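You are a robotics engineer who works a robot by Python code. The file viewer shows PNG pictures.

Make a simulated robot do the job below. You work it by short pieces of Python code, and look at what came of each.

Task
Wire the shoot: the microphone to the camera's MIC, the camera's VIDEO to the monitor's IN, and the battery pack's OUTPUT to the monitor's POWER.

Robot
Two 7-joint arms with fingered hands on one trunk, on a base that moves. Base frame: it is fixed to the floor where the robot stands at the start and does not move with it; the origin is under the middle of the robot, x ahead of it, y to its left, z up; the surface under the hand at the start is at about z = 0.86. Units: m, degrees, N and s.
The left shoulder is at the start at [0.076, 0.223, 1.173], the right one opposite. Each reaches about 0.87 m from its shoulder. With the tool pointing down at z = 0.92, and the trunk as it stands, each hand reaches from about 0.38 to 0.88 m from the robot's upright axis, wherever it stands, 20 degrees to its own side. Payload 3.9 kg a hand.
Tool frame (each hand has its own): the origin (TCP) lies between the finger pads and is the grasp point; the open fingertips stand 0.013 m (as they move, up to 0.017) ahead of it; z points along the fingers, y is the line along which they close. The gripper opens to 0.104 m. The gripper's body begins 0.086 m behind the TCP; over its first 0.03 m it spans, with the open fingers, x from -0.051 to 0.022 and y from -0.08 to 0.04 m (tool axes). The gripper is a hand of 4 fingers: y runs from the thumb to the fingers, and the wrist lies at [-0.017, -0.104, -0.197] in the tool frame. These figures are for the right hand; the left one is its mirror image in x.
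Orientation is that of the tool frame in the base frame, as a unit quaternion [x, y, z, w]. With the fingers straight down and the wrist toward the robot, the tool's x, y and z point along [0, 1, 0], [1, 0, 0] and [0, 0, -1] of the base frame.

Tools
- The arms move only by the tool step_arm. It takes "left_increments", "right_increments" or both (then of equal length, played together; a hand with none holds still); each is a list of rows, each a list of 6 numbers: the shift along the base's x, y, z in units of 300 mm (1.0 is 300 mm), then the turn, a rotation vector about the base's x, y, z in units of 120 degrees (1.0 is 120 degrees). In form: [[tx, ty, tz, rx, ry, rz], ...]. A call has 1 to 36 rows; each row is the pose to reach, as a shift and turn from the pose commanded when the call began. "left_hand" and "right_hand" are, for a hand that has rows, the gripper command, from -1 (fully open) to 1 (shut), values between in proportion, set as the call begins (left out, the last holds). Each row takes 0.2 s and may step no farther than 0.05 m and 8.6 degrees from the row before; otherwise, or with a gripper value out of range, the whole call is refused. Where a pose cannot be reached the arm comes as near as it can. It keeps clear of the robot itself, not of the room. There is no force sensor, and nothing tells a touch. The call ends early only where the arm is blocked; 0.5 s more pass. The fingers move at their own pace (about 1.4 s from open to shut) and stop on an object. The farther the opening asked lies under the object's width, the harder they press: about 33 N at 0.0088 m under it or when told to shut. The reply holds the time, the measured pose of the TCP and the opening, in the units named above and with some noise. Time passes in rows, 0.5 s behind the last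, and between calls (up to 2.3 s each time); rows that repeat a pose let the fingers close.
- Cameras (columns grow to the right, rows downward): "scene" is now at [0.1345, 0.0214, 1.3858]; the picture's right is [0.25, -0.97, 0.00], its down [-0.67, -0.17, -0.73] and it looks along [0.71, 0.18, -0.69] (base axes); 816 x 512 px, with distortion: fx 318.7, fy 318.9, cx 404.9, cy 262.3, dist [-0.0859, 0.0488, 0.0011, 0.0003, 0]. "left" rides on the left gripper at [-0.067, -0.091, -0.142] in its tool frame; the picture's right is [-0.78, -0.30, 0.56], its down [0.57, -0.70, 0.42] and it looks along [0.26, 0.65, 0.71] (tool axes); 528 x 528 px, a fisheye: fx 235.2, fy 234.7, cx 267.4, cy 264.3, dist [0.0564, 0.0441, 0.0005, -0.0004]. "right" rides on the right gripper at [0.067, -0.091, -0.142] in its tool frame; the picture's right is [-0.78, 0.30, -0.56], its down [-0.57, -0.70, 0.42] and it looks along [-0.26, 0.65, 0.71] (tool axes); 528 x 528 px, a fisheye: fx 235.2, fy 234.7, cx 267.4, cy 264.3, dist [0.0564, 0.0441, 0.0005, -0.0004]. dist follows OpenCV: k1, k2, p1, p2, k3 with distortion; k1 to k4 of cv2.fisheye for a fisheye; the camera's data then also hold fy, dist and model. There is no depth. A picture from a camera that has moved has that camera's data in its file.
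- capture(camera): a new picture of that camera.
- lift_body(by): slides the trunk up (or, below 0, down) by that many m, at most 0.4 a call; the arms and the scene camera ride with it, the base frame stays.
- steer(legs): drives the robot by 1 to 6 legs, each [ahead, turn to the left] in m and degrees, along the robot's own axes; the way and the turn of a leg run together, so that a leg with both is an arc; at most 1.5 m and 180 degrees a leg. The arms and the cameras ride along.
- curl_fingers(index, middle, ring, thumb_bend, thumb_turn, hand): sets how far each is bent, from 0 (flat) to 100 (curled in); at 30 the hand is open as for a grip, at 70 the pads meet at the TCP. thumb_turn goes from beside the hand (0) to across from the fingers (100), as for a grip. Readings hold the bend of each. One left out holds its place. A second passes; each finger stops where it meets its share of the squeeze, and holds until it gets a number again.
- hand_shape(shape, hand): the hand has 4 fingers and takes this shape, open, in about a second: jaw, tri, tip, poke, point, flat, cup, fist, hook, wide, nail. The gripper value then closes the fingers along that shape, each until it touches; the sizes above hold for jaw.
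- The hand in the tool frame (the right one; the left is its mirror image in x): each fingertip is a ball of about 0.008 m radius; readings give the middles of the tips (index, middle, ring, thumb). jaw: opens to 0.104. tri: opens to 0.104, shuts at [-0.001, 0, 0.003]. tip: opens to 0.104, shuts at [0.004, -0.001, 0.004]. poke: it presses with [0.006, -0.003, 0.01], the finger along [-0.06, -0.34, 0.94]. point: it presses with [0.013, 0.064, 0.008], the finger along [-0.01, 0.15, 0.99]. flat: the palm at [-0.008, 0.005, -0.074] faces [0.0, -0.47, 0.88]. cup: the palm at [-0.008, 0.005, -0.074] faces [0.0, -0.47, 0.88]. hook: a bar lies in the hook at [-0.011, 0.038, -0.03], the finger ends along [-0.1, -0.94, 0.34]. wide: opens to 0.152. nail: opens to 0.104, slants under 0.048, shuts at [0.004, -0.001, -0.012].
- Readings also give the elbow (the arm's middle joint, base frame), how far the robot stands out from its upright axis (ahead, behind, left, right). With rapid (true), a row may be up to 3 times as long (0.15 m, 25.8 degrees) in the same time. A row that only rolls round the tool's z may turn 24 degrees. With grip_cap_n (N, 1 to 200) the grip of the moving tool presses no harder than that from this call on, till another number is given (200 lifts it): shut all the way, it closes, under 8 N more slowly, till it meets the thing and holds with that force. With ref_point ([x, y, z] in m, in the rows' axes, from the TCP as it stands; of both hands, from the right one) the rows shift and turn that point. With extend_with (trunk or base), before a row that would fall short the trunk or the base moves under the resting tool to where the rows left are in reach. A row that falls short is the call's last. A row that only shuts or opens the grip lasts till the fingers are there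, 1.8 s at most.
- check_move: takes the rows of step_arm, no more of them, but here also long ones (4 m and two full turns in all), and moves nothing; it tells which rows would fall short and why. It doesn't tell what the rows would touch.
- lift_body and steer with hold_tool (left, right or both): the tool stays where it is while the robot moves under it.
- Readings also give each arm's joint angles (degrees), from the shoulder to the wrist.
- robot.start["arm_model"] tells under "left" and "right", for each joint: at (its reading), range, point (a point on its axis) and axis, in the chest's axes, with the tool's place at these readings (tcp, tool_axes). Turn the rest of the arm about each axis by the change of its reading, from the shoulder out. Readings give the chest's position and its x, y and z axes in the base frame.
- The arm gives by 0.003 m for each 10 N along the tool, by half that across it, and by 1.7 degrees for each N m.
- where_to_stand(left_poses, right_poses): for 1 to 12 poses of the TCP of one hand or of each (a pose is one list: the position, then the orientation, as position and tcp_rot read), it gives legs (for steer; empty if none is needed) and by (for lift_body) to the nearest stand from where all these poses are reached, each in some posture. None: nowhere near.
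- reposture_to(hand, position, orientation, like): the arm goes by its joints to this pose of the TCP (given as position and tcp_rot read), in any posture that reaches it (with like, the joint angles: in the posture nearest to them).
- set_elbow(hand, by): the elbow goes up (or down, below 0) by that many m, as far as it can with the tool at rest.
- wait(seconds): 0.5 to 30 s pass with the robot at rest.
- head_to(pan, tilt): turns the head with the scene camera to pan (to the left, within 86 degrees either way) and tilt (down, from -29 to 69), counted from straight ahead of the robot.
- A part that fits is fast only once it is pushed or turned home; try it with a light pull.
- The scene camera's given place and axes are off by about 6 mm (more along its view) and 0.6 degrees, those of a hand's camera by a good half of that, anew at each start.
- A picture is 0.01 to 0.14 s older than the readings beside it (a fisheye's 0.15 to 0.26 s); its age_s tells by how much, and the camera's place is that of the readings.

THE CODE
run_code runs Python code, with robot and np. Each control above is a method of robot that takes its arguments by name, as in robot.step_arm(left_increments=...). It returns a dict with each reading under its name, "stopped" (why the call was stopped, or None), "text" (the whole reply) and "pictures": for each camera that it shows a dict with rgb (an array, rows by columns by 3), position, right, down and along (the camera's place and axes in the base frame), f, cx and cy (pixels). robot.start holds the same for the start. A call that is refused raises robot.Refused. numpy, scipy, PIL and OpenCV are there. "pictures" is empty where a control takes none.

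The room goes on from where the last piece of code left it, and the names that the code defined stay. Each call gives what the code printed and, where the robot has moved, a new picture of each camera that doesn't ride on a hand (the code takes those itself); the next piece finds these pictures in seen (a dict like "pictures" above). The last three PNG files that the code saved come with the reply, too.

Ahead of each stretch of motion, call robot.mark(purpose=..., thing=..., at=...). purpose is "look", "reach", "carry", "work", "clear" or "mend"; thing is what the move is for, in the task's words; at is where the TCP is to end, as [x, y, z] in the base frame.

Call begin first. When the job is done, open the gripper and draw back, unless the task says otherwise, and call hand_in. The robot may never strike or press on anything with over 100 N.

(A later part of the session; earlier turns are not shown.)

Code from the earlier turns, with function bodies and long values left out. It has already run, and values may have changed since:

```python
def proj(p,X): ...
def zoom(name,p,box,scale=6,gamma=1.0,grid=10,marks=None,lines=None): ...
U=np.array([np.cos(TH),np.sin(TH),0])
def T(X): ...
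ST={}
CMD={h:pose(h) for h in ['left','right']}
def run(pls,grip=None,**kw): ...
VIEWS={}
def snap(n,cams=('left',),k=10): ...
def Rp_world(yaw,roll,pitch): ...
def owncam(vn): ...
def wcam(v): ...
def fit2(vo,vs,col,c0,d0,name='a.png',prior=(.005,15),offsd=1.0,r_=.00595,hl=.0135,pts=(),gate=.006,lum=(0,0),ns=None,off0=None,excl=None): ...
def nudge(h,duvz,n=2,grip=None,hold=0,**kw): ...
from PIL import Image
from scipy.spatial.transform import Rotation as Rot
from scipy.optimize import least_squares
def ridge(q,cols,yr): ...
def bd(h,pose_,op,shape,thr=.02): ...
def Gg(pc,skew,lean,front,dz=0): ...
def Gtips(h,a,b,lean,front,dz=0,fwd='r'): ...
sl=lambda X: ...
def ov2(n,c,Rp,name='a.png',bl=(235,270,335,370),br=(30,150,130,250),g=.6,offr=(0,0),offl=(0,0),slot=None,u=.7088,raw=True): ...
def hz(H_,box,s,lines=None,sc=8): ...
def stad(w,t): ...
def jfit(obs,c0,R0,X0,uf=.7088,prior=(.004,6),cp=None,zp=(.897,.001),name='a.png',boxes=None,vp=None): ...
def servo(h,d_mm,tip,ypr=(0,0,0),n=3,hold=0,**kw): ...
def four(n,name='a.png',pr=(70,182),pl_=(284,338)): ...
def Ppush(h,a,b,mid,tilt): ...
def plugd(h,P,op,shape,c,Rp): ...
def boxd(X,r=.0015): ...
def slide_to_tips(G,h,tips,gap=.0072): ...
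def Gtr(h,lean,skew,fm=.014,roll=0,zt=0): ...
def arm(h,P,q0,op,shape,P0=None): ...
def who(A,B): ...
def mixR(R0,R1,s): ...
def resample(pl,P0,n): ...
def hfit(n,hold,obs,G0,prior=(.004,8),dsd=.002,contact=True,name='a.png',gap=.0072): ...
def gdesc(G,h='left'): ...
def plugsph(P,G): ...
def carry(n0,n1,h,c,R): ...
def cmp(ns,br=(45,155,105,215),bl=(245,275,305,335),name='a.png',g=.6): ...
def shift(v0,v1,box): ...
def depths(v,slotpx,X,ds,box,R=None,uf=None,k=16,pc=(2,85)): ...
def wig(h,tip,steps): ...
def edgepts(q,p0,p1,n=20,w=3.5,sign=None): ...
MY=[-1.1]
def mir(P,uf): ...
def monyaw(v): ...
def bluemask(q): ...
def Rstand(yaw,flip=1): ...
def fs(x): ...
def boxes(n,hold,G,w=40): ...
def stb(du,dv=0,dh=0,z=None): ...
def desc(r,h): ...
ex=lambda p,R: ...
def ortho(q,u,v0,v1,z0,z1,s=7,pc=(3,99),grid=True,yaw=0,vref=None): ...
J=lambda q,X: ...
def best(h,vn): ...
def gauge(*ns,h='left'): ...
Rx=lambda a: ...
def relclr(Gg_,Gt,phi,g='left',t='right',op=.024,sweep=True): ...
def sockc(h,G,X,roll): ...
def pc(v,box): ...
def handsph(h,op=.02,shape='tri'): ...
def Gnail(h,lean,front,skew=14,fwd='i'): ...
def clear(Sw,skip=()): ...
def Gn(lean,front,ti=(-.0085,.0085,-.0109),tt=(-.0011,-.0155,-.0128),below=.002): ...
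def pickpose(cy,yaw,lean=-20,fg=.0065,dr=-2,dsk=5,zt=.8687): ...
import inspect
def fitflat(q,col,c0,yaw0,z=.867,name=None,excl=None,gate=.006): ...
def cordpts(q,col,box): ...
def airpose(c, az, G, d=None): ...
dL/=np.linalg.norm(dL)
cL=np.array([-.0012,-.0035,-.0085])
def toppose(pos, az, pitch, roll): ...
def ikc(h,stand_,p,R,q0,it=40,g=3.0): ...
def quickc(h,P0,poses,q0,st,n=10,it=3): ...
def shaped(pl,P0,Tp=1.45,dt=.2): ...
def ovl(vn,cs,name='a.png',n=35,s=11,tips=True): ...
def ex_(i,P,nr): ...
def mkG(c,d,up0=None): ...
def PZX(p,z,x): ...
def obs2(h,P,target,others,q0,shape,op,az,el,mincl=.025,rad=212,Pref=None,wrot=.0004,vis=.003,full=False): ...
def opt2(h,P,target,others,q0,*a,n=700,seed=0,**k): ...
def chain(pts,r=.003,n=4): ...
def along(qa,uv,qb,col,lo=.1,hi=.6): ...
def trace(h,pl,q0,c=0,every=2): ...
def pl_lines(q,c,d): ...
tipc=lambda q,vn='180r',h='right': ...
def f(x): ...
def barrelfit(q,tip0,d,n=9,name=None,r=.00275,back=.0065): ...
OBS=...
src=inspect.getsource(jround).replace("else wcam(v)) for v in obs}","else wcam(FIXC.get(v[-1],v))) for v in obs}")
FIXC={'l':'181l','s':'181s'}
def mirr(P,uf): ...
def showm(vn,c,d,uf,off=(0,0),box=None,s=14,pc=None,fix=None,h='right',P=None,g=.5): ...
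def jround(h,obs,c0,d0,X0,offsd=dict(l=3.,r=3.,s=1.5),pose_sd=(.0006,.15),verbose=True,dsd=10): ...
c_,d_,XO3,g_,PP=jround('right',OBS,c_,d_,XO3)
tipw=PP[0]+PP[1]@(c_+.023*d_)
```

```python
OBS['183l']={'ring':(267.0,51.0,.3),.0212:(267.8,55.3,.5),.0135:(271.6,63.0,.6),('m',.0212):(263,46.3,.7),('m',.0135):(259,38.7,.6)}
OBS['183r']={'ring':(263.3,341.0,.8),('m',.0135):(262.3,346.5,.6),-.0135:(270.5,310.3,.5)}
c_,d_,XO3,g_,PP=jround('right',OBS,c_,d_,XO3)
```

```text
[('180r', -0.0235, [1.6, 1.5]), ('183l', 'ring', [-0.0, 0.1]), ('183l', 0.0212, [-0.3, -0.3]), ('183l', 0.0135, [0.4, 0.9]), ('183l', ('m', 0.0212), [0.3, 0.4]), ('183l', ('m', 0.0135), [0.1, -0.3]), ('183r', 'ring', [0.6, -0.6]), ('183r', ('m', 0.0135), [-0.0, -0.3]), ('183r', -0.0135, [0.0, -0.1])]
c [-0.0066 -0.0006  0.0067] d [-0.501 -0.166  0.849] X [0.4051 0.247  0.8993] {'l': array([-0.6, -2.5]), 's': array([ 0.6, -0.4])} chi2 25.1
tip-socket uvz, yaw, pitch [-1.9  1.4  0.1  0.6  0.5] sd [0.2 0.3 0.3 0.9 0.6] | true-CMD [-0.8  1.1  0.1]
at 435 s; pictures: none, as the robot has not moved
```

```python
robot.mark(purpose='work',thing="the power lead's plug into the battery pack's OUTPUT",at=(CMD['right'][0]+.012*U).round(4).tolist())
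G2=mkG(c_,d_);tipw=PP[0]+PP[1]@(c_+.023*d_)
run({'right':wig('right',tipw,[((.3,-1.3,0),(0,0,0)),((1.5,-1.3,0),(0,0,0)),((3.5,-1.3,0),(0,0,0)),((5.8,-1.3,0),(0,0,0))])})
snap('184',('scene','left','right'),12);gauge('184',h='right')
def trio(ns,bl=(243,25,293,75),br=(245,295,295,365),name='a.png',gl=.5,gr=.5):
    k=min(16,1600//len(ns)//(bl[2]-bl[0]));top=np.hstack([zoom(None,VIEWS[n+'l'],bl,k,gl,grid=5) for n in ns]);k2=k*(bl[2]-bl[0])//(br[2]-br[0]);bot=np.hstack([zoom(None,VIEWS[n+'r'],br,k2,gr,grid=5) for n in ns]);w=min(top.shape[1],bot.shape[1]);Image.fromarray(np.vstack([top[:,:w],bot[:,:w]])).save(name)
trio(['182','183','184'])
```

```text
right t 435.8 uvz [0.3746 0.2466 0.8972] err mm [-3.1  1.1  0.7] rot err [ 0.34 -0.13  0.33] open 0.0041 q [-22.5, 36.0, -33.9, 105.4, -46.0, 24.5, -4.4] elbow [-0.06 -0.06  1.08] chest z 1.3129
["right joints allow a turn about the tool's z of: [80.0, -30.0]"]
184 pitch 0.03 at [374.5 246.8 897.3] give [-3.2  1.3  0.8] rot [ 0.23 -0.16  0.32] [[0.0071, 0.0077, 0.0026], [-0.0112, 0.0103, 0.0043], [-0.0298, -0.0044, -0.0631], [0.0002, -0.0093, 0.0018]]
at 436 s; pictures: scene, a.png
```

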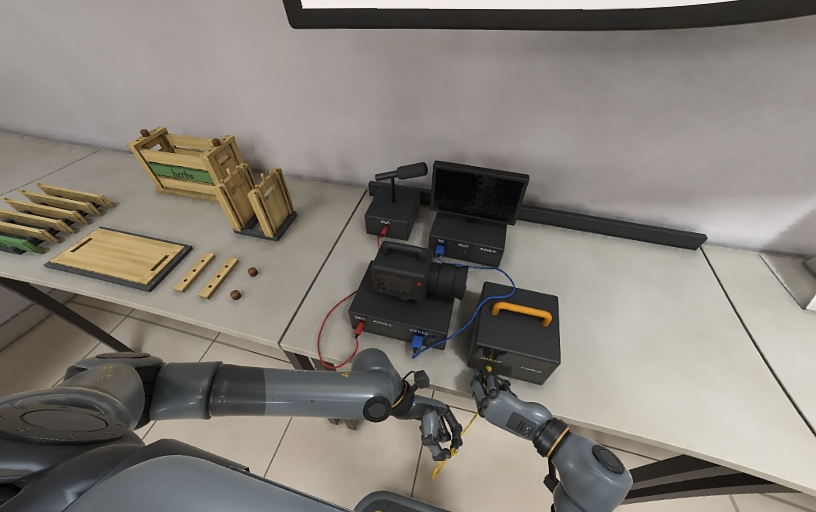

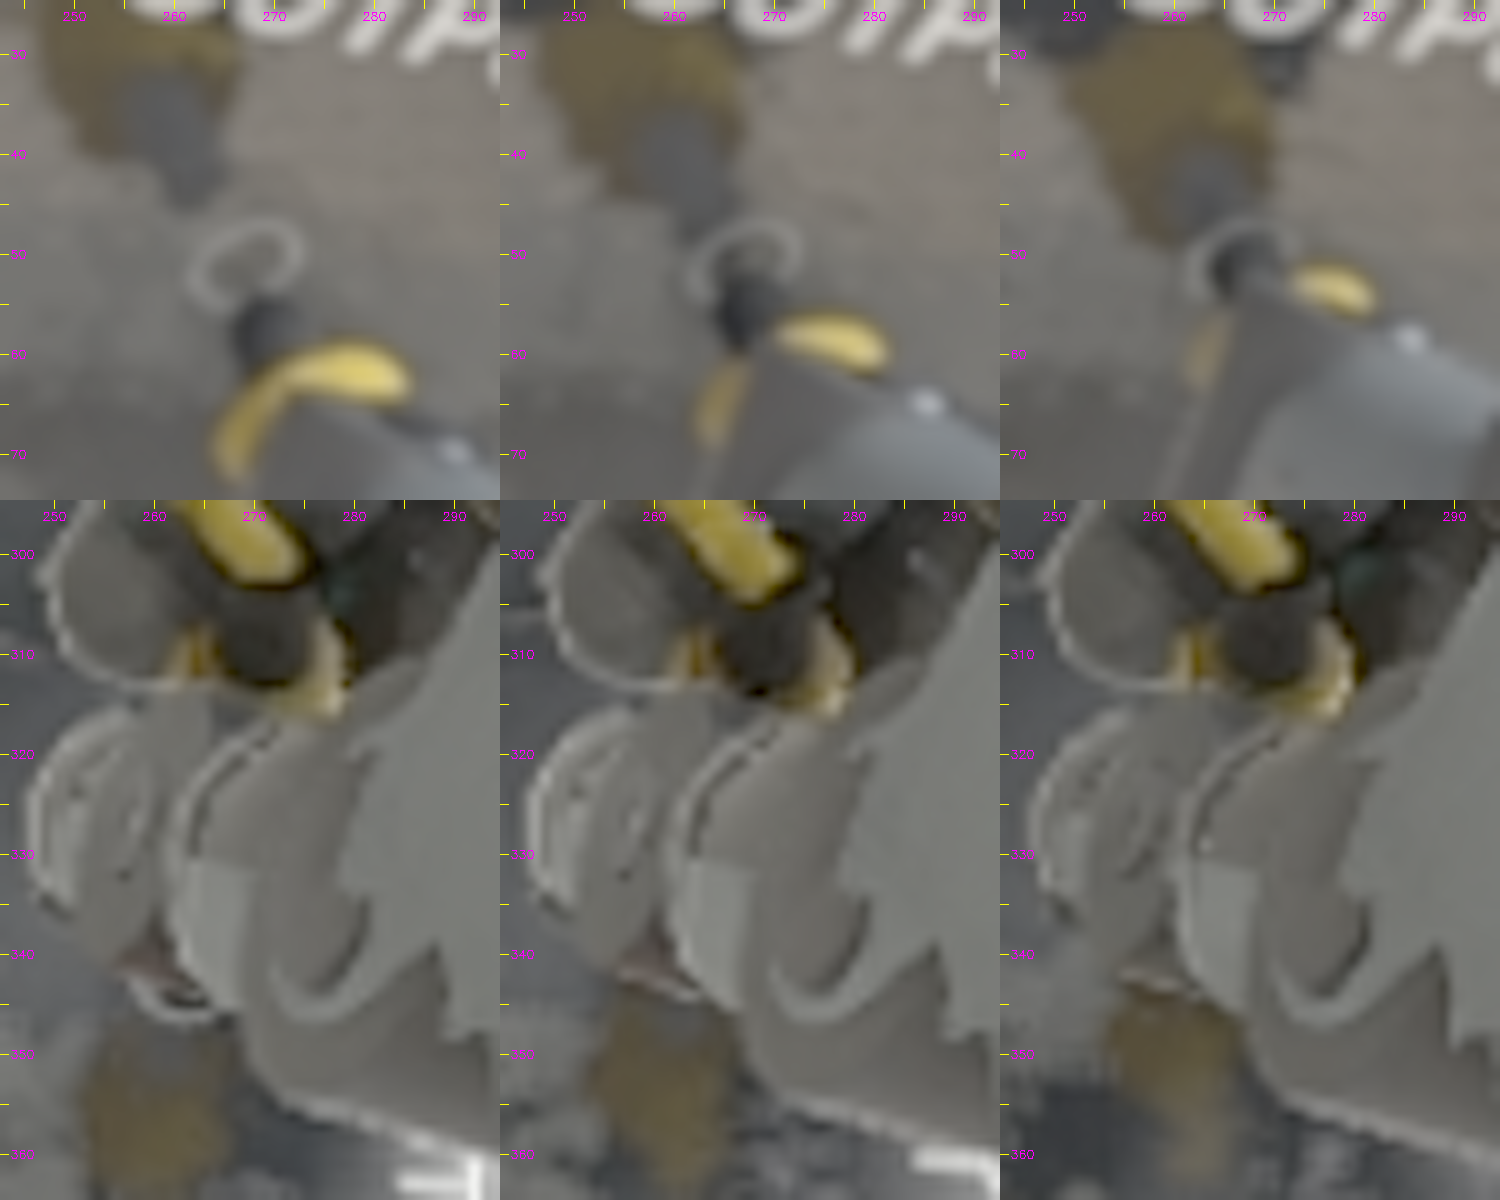

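```python
tipw=XO3.copy()
run({'right':wig('right',tipw,[((2,.3,0),(0,0,0)),((4,.5,.2),(0,0,0)),((6,.5,.2),(0,0,0)),((7.5,.5,.2),(0,0,0))])})
snap('185',('scene','left','right'),12);gauge('185',h='right')
trio(['183','184','185'])
```

```text
right t 436.8 uvz [0.3794 0.2458 0.8974] err mm [-5.8 -0.1  0.7] rot err [ 0.38 -0.15  0.49] open 0.0043 q [-21.5, 36.2, -34.1, 105.0, -45.9, 24.4, -3.8] elbow [-0.05 -0.06  1.08] chest z 1.3131
["right joints allow a turn about the tool's z of: [80.0, -30.0]"]
185 pitch 0.10 at [379.1 246.5 897.3] give [-6.1  0.6  0.6] rot [ 0.27 -0.11  0.48] [[0.0071, 0.0077, 0.0026], [-0.0112, 0.0103, 0.0043], [-0.0298, -0.0044, -0.0631], [0.0002, -0.0093, 0.0018]]
at 437 s; pictures: scene, a.png
```

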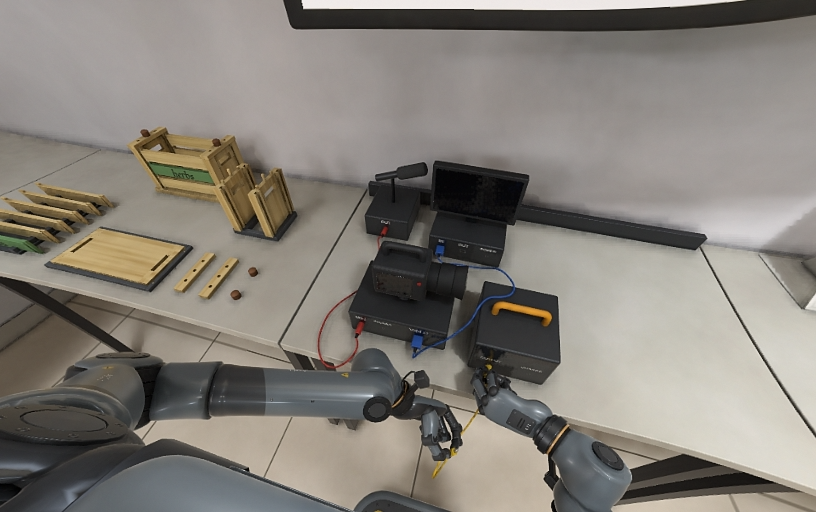

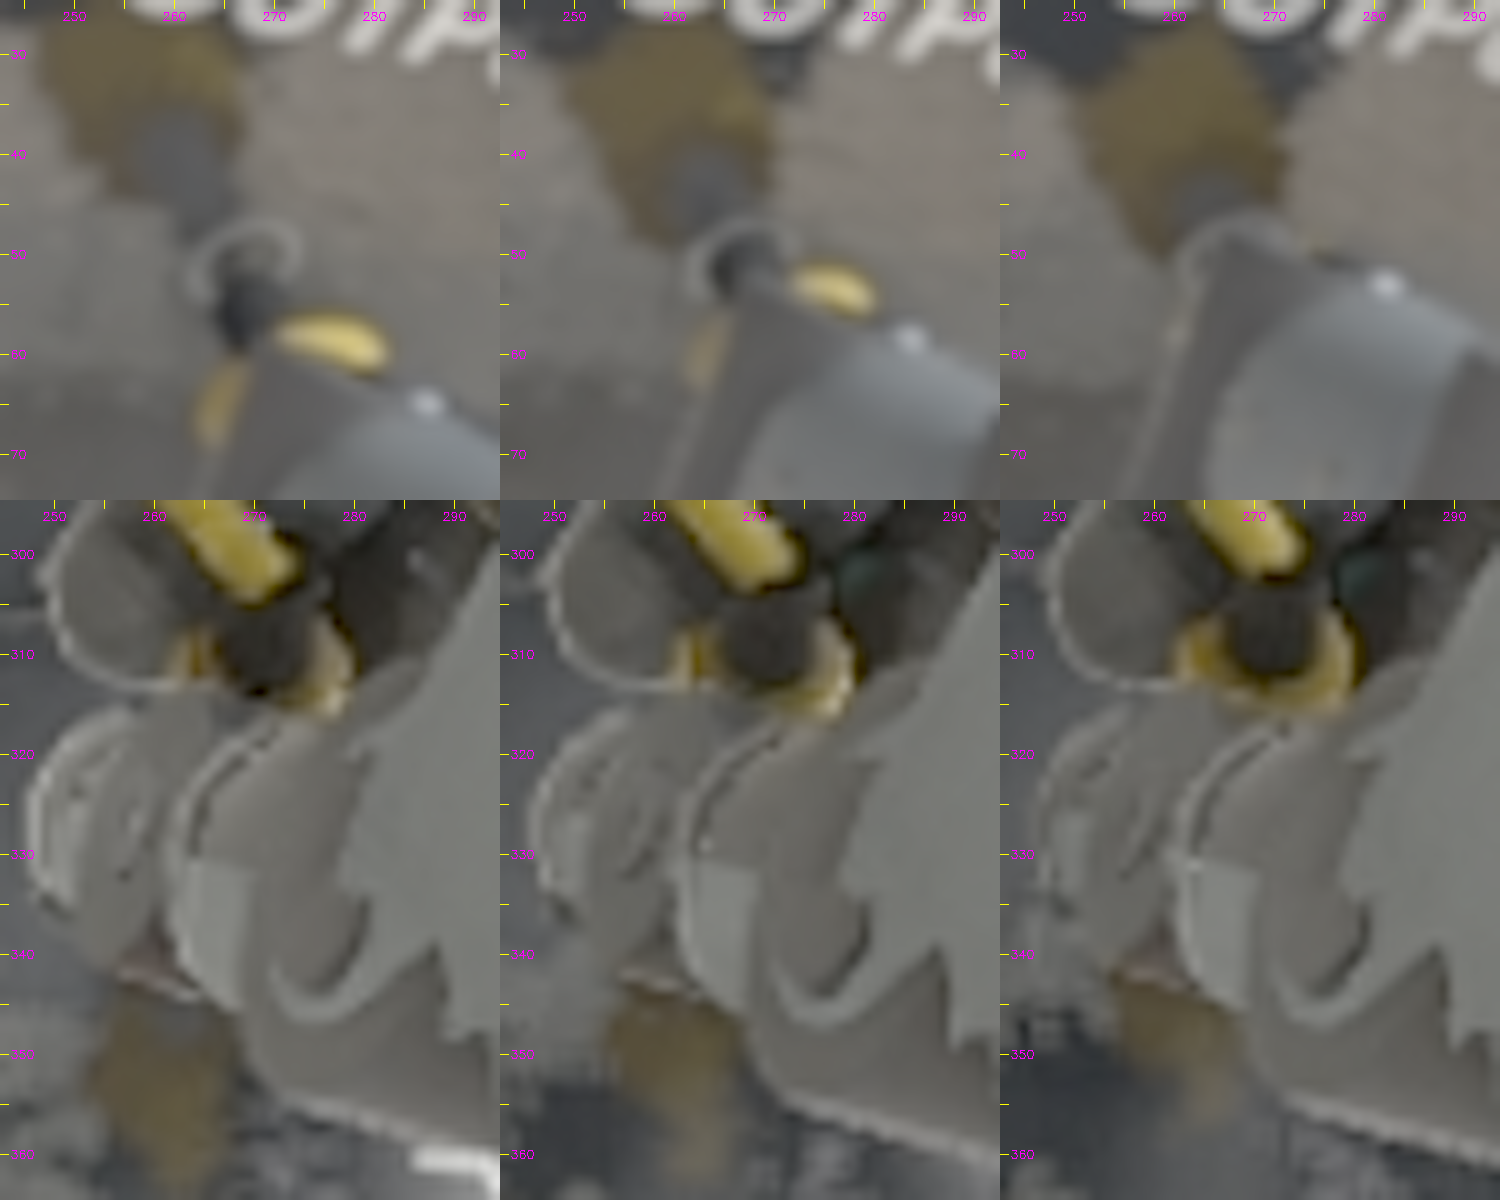

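```python
tipw=XO3+.006*U
run({'right':wig('right',tipw,[((.5,0,0),(0,4,0)),((1,.8,0),(0,7,0)),((1.3,.8,0),(0,1,0)),((1.6,-.8,0),(0,-5,0)),((2,-.8,0),(0,-7,0)),((2.3,0,0),(0,-2,0)),((2.5,0,0),(0,0,0))])})
snap('186',('scene','left','right'),12);gauge('186',h='right')
trio(['184','185','186'])
```

```text
right t 438.4 uvz [0.3838 0.2466 0.8974] err mm [-4.   0.7  0.7] rot err [0.09 0.09 0.25] open 0.0045 q [-21.0, 36.1, -34.2, 104.8, -46.0, 23.9, -3.5] elbow [-0.05 -0.05  1.08] chest z 1.3115
["right joints allow a turn about the tool's z of: [80.0, -30.0]"]
186 pitch 0.07 at [383.4 246.9 897.7] give [-4.3  1.   1. ] rot [ 0.01 -0.04  0.17] [[0.0071, 0.0077, 0.0026], [-0.0112, 0.0103, 0.0043], [-0.0298, -0.0044, -0.0631], [0.0012, -0.0085, 0.0017]]
at 438 s; pictures: scene, a.png
```

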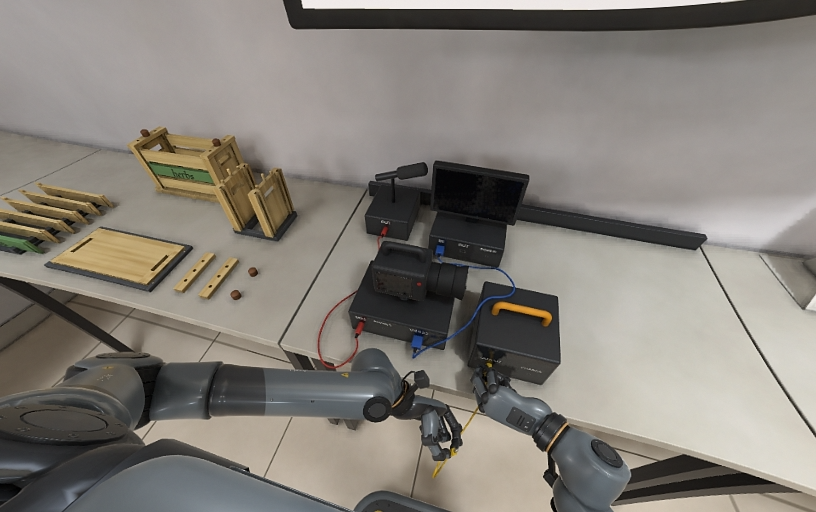

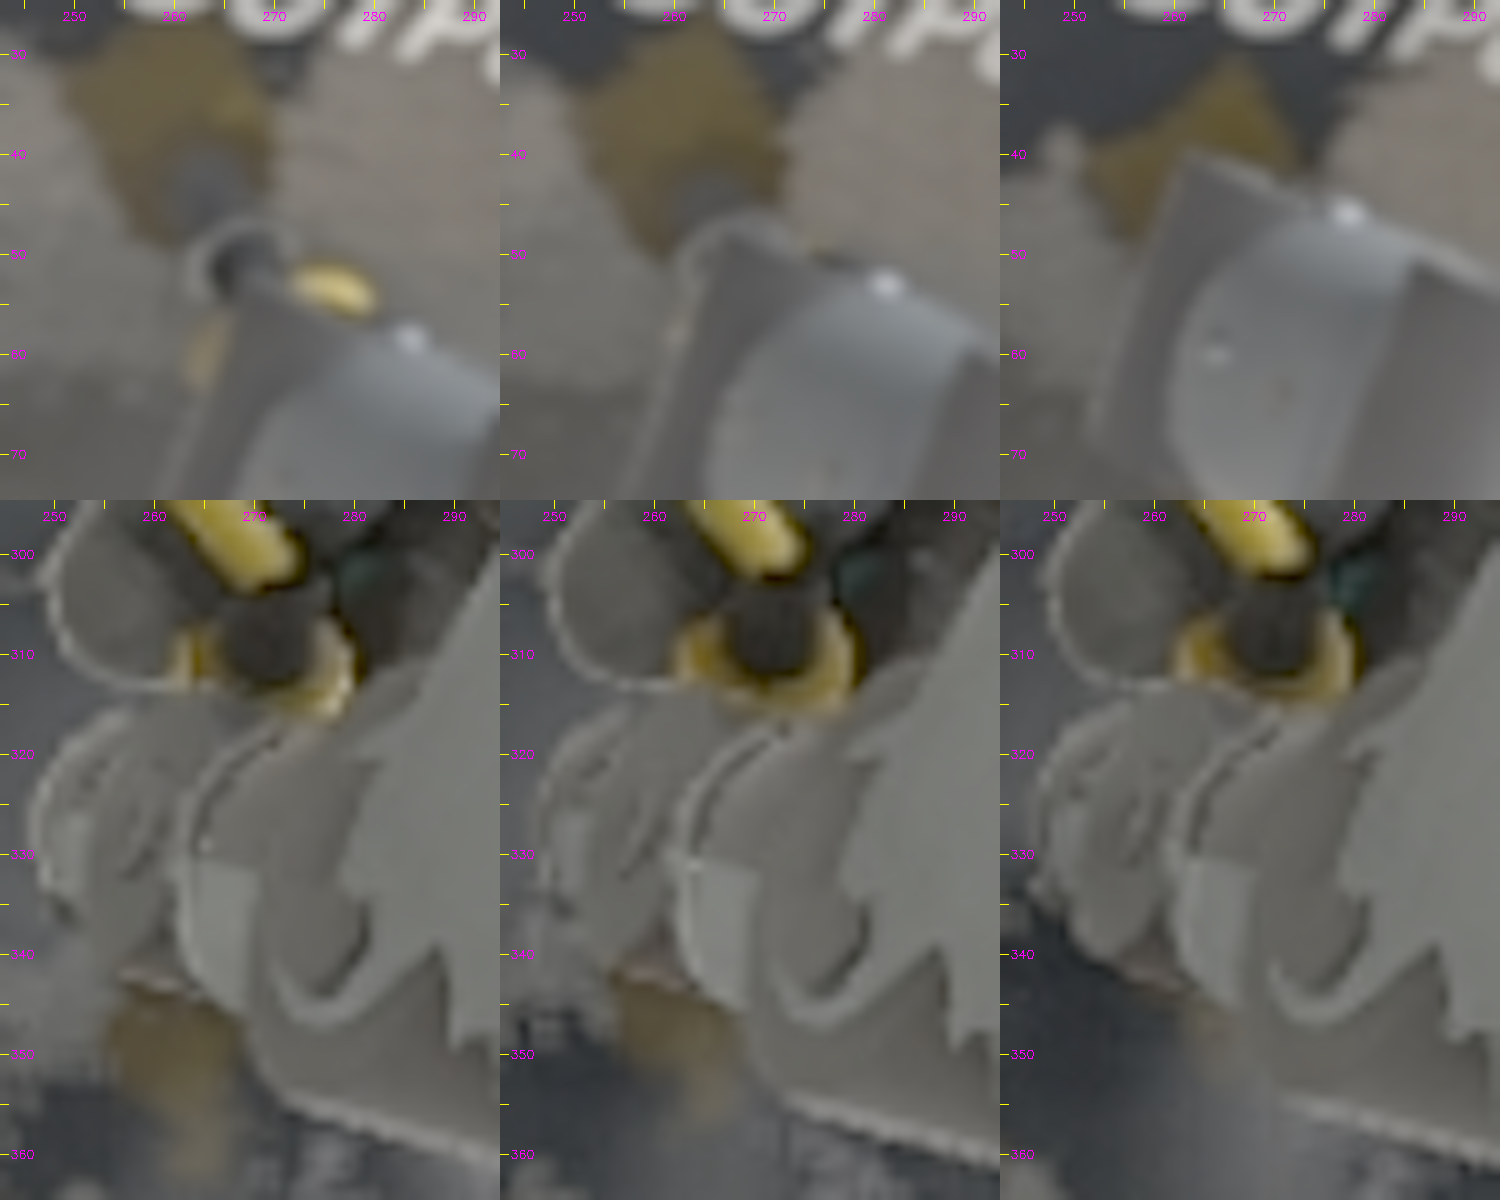

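```python
run({'right':wig('right',tipw,[((1,.3,.3),(0,3,0)),((2,.5,.5),(0,4,0)),((3,.5,.5),(0,-1,0)),((3.7,.5,.5),(0,-4,0)),((4,.5,.5),(0,0,0))])})
snap('187',('scene','left','right'),12);gauge('186','187',h='right')
trio(['185','186','187'],bl=(240,20,300,70))
Image.fromarray(np.hstack([zoom(None,VIEWS[n+'s'],(476,350,502,382),15,.55,grid=5) for n in('184','185','186','187')])).save('b.png')
```

```text
right t 439.8 uvz [0.3843 0.2467 0.8975] err mm [-7.5  0.2  0.3] rot err [-0.05  0.09  0.03] open 0.0049 q [-20.9, 35.7, -33.9, 104.5, -47.0, 24.0, -2.7] elbow [-0.05 -0.05  1.08] chest z 1.311
["right joints allow a turn about the tool's z of: [70.0, -30.0]"]
186 pitch 0.07 at [383.4 246.9 897.7] give [-4.3  1.   1. ] rot [ 0.01 -0.04  0.17] [[0.0071, 0.0077, 0.0026], [-0.0112, 0.0103, 0.0043], [-0.0298, -0.0044, -0.0631], [0.0012, -0.0085, 0.0017]]
187 pitch 0.11 at [384.2 247.1 897.6] give [-7.6  0.7  0.4] rot [-0.14  0.    0.02] [[0.0071, 0.0077, 0.0026], [-0.0112, 0.0097, 0.0035], [-0.0298, -0.0044, -0.0631], [0.0012, -0.0085, 0.0017]]
at 440 s; pictures: scene, a.png, b.png
```

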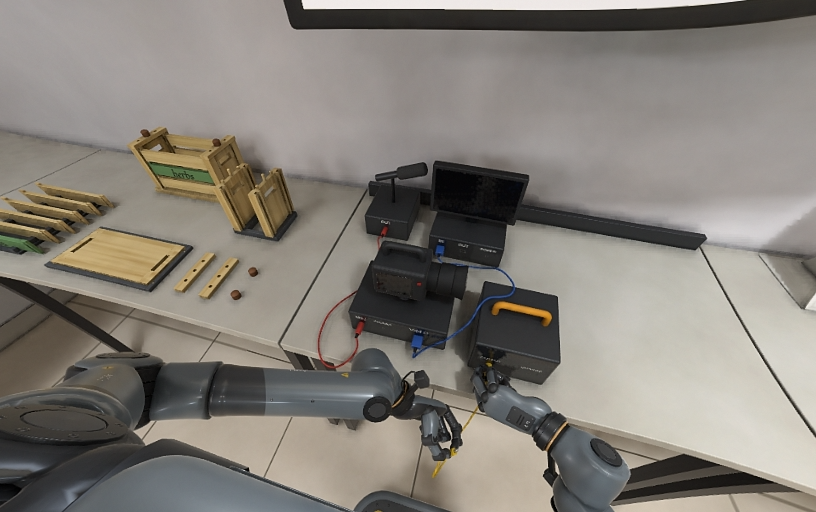

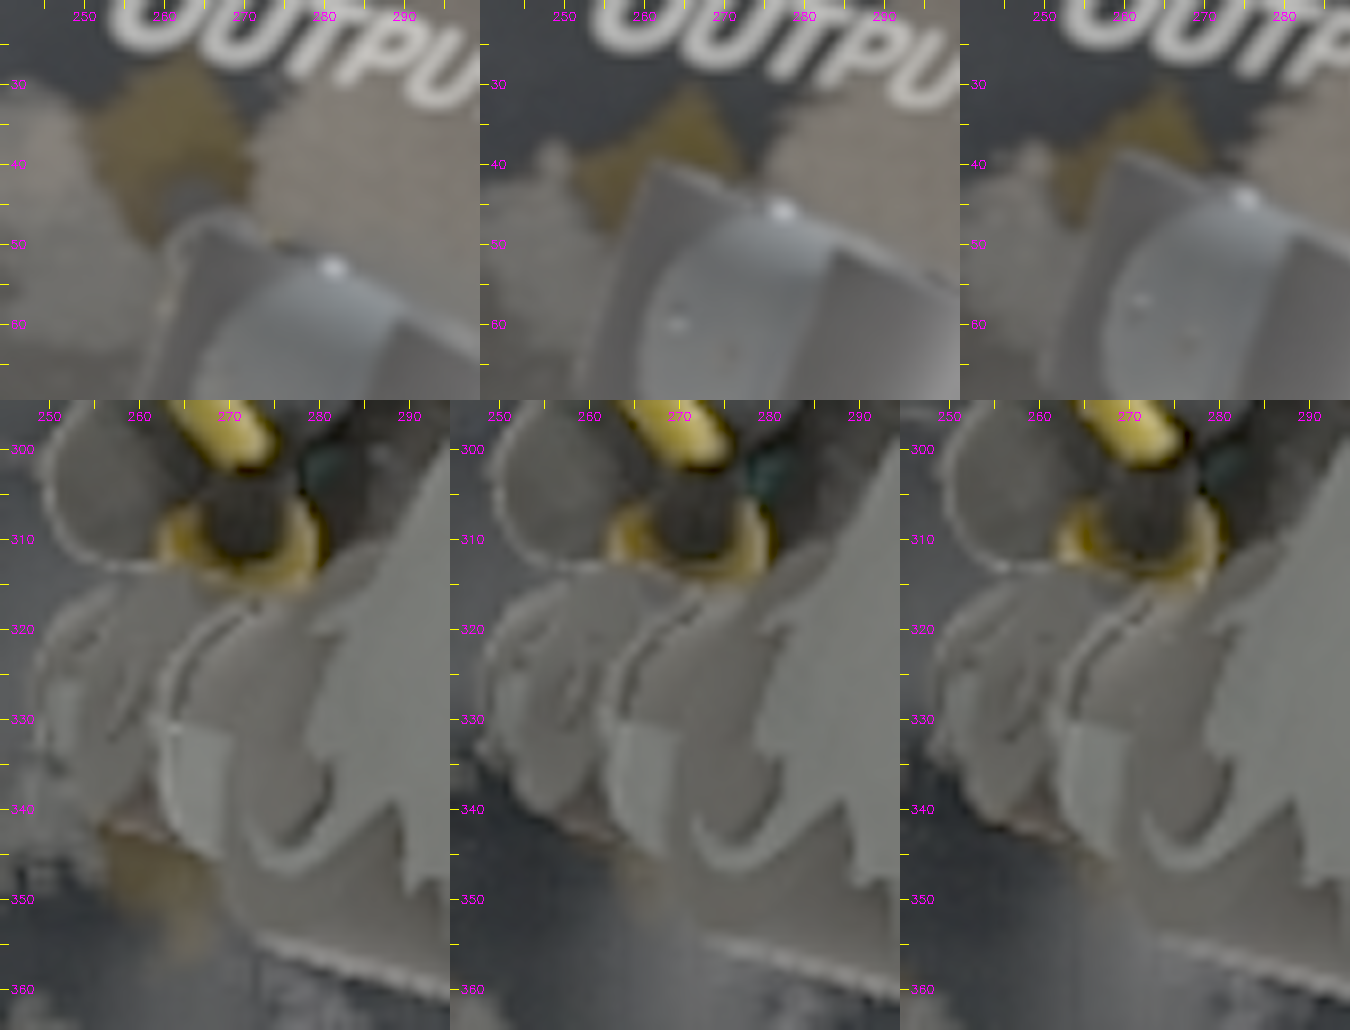

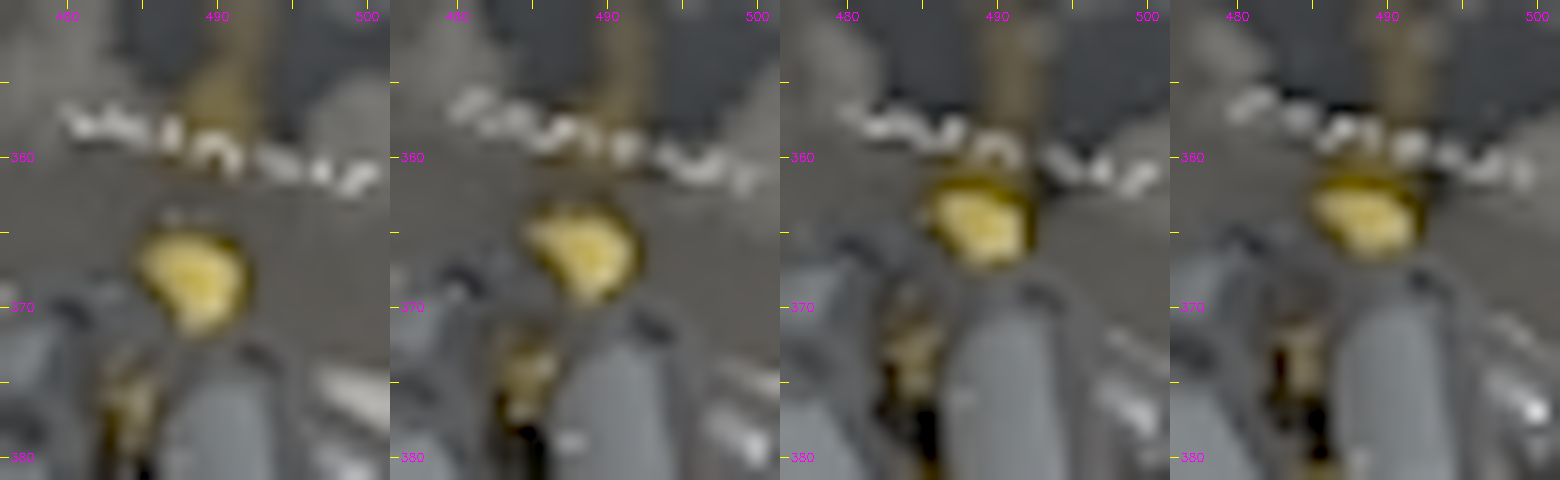

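```python
nudge('right',(-10.3,0,0),n=4)
snap('188',('scene','left','right'),12);gauge('187','188',h='right')
trio(['186','187','188'],bl=(240,20,300,70))
Image.fromarray(np.hstack([zoom(None,VIEWS[n+'s'],(476,350,502,382),15,.55,grid=5) for n in('185','186','187','188')])).save('b.png')
```

```text
right t 441.5 uvz [0.3823 0.2466 0.8974] err mm [0.9 0.2 0.2] rot err [-0.08  0.   -0.14] open 0.0042 q [-21.9, 35.8, -33.7, 105.3, -47.1, 23.8, -3.1] elbow [-0.05 -0.05  1.08] chest z 1.3116
["right joints allow a turn about the tool's z of: [80.0, -30.0]"]
187 pitch 0.11 at [384.2 247.1 897.6] give [-7.6  0.7  0.4] rot [-0.14  0.    0.02] [[0.0071, 0.0077, 0.0026], [-0.0112, 0.0097, 0.0035], [-0.0298, -0.0044, -0.0631], [0.0012, -0.0085, 0.0017]]
188 pitch -0.04 at [382.4 246.8 898. ] give [1.  0.4 0.8] rot [-0.19 -0.04 -0.12] [[0.0069, 0.0072, 0.0035], [-0.0112, 0.0097, 0.0035], [-0.0298, -0.0044, -0.0631], [-0.0004, -0.0091, 0.001]]
at 442 s; pictures: scene, a.png, b.png
```

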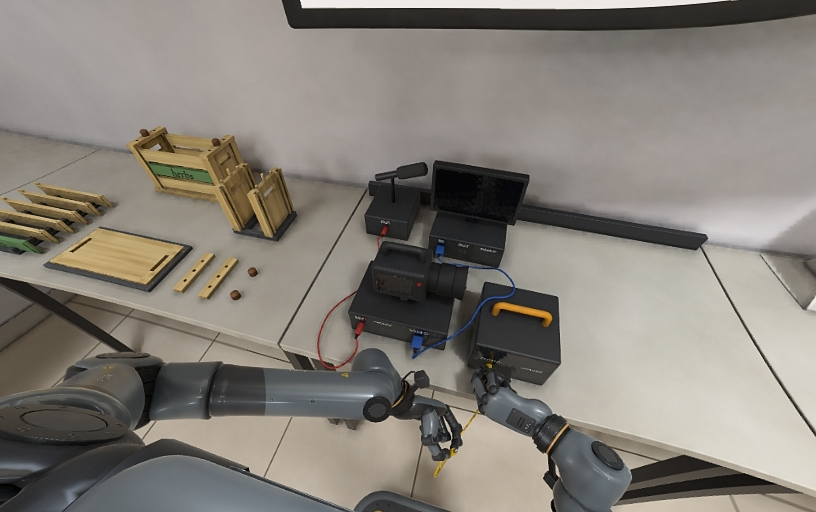

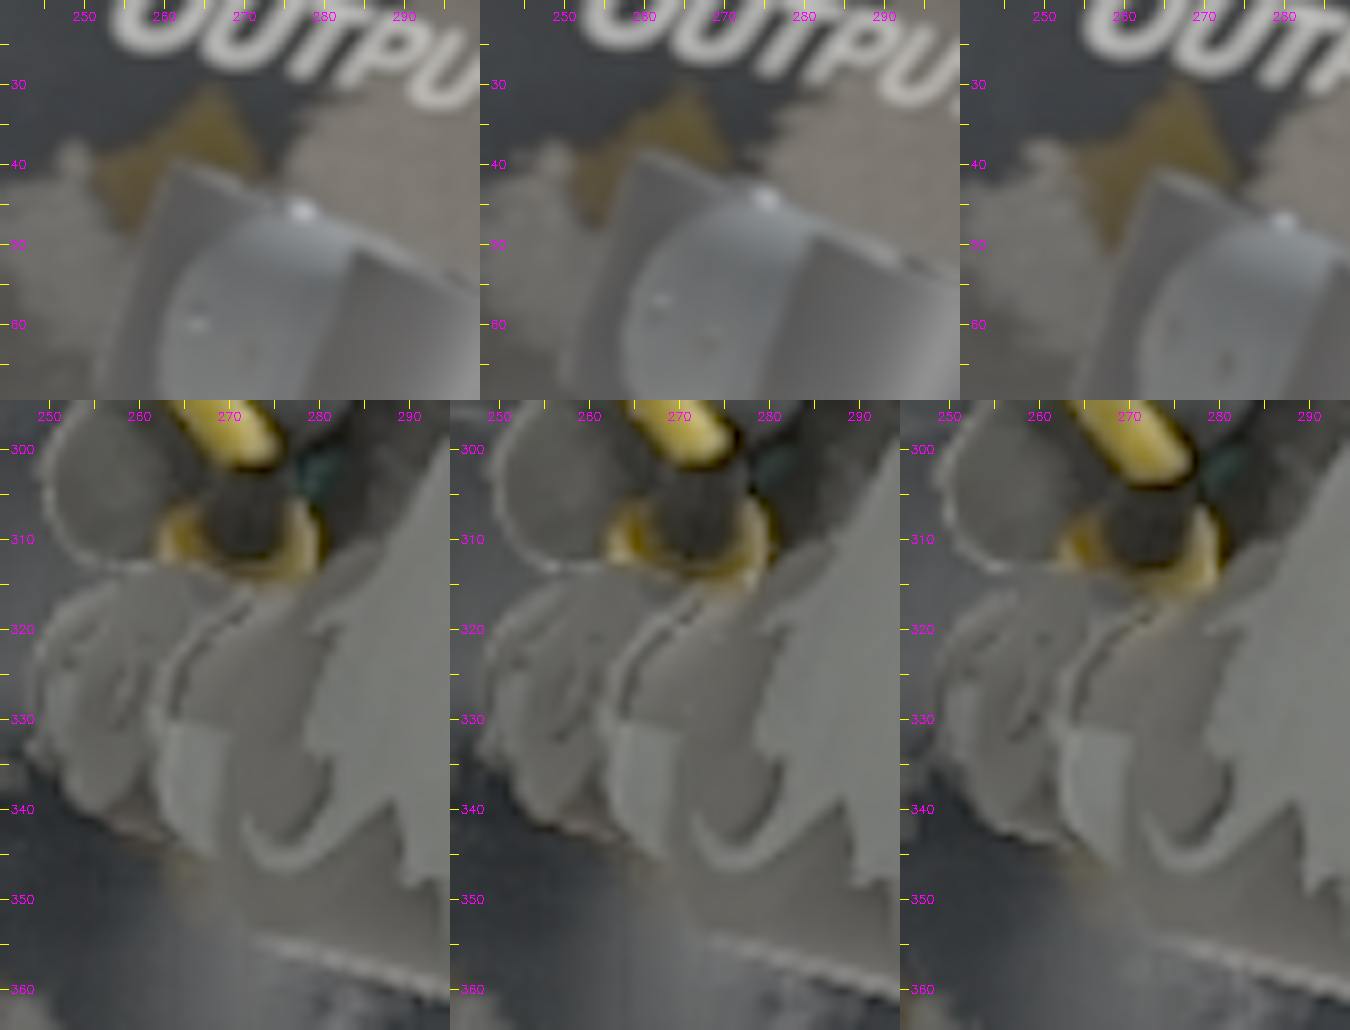

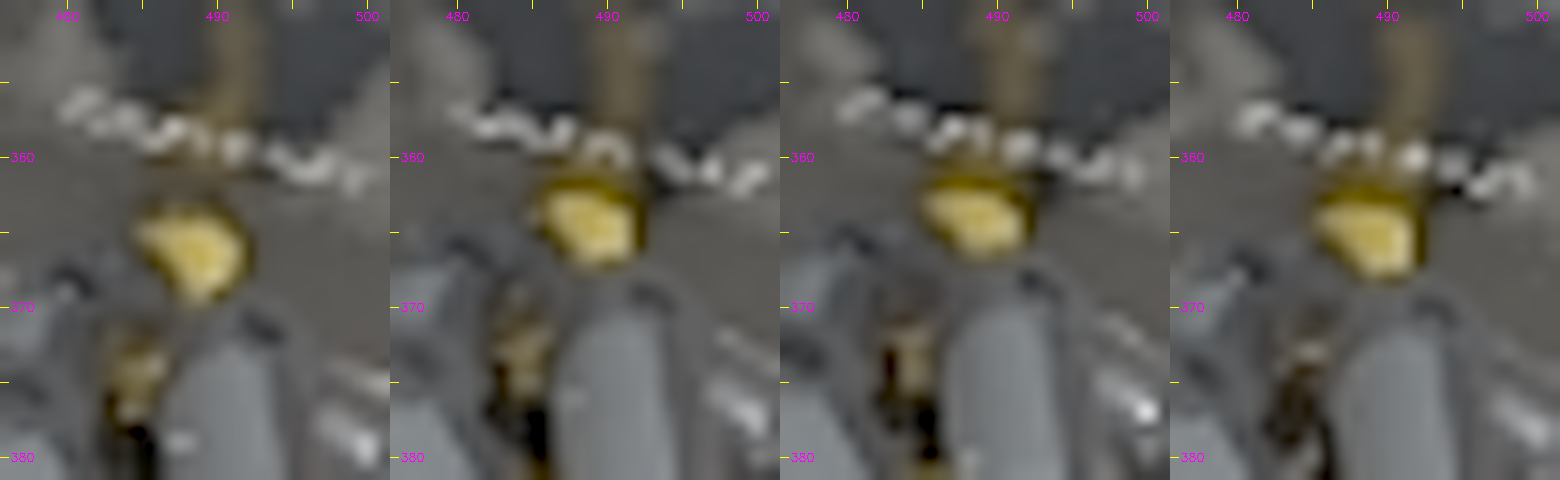

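```python
print(ST['left_fingertips'])
def ex_(i,P,nr): return np.zeros(len(P),bool)
cL,dL=fit2('188l',['188r','180r'],'yellow',cL,dL,offsd=2.0,prior=(.003,10))
for f_ in ST['left_fingertips']:
    e=np.array(f_)-cL;print('behind front %.1f radial %.1f'%(13.5-e@dL*1e3,np.linalg.norm(e-dL*(e@dL))*1e3))
```

```text
[[-0.0083, 0.0071, -0.011], [0.0108, -0.0036, -0.0563], [0.0296, -0.0034, -0.0646], [-0.0002, -0.0141, -0.0132]]
c [ 0.0017 -0.0017 -0.0038] d [-0.94  -0.254 -0.226] off [-6.5 -5.3 -3.8 -1. ] | world c [0.2345 0.2929 0.8449] d [ 0.26  -0.446  0.856]
behind front 4.7 radial 12.4
behind front 9.7 radial 53.2
behind front 25.6 radial 65.9
behind front 6.4 radial 14.0
at 442 s; pictures: a.png
```

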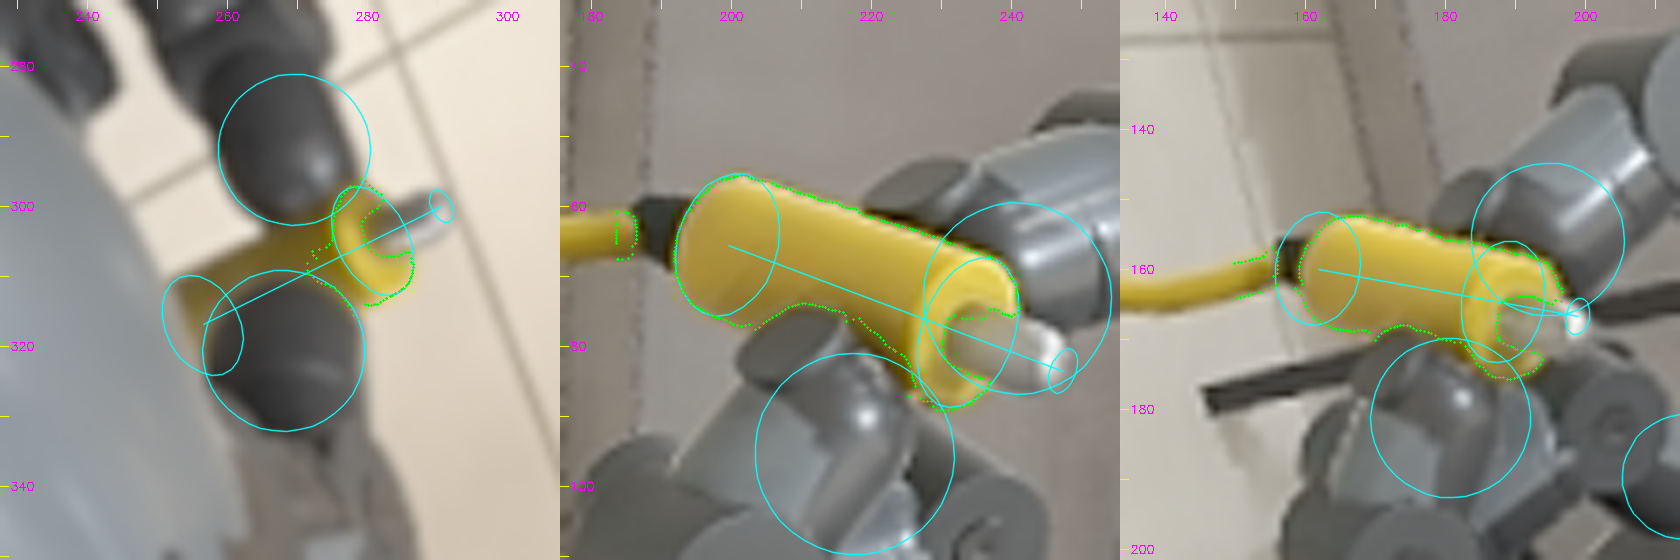

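```python
zoom('a.png',VIEWS['188r'],(170,10,300,140),8,.7,grid=10);zoom('b.png',VIEWS['180r'],(140,115,240,215),10,.7,grid=10);zoom('c.png',VIEWS['188l'],(235,270,305,345),12,.6,grid=10)
```

```text
at 442 s; pictures: a.png, b.png, c.png
```

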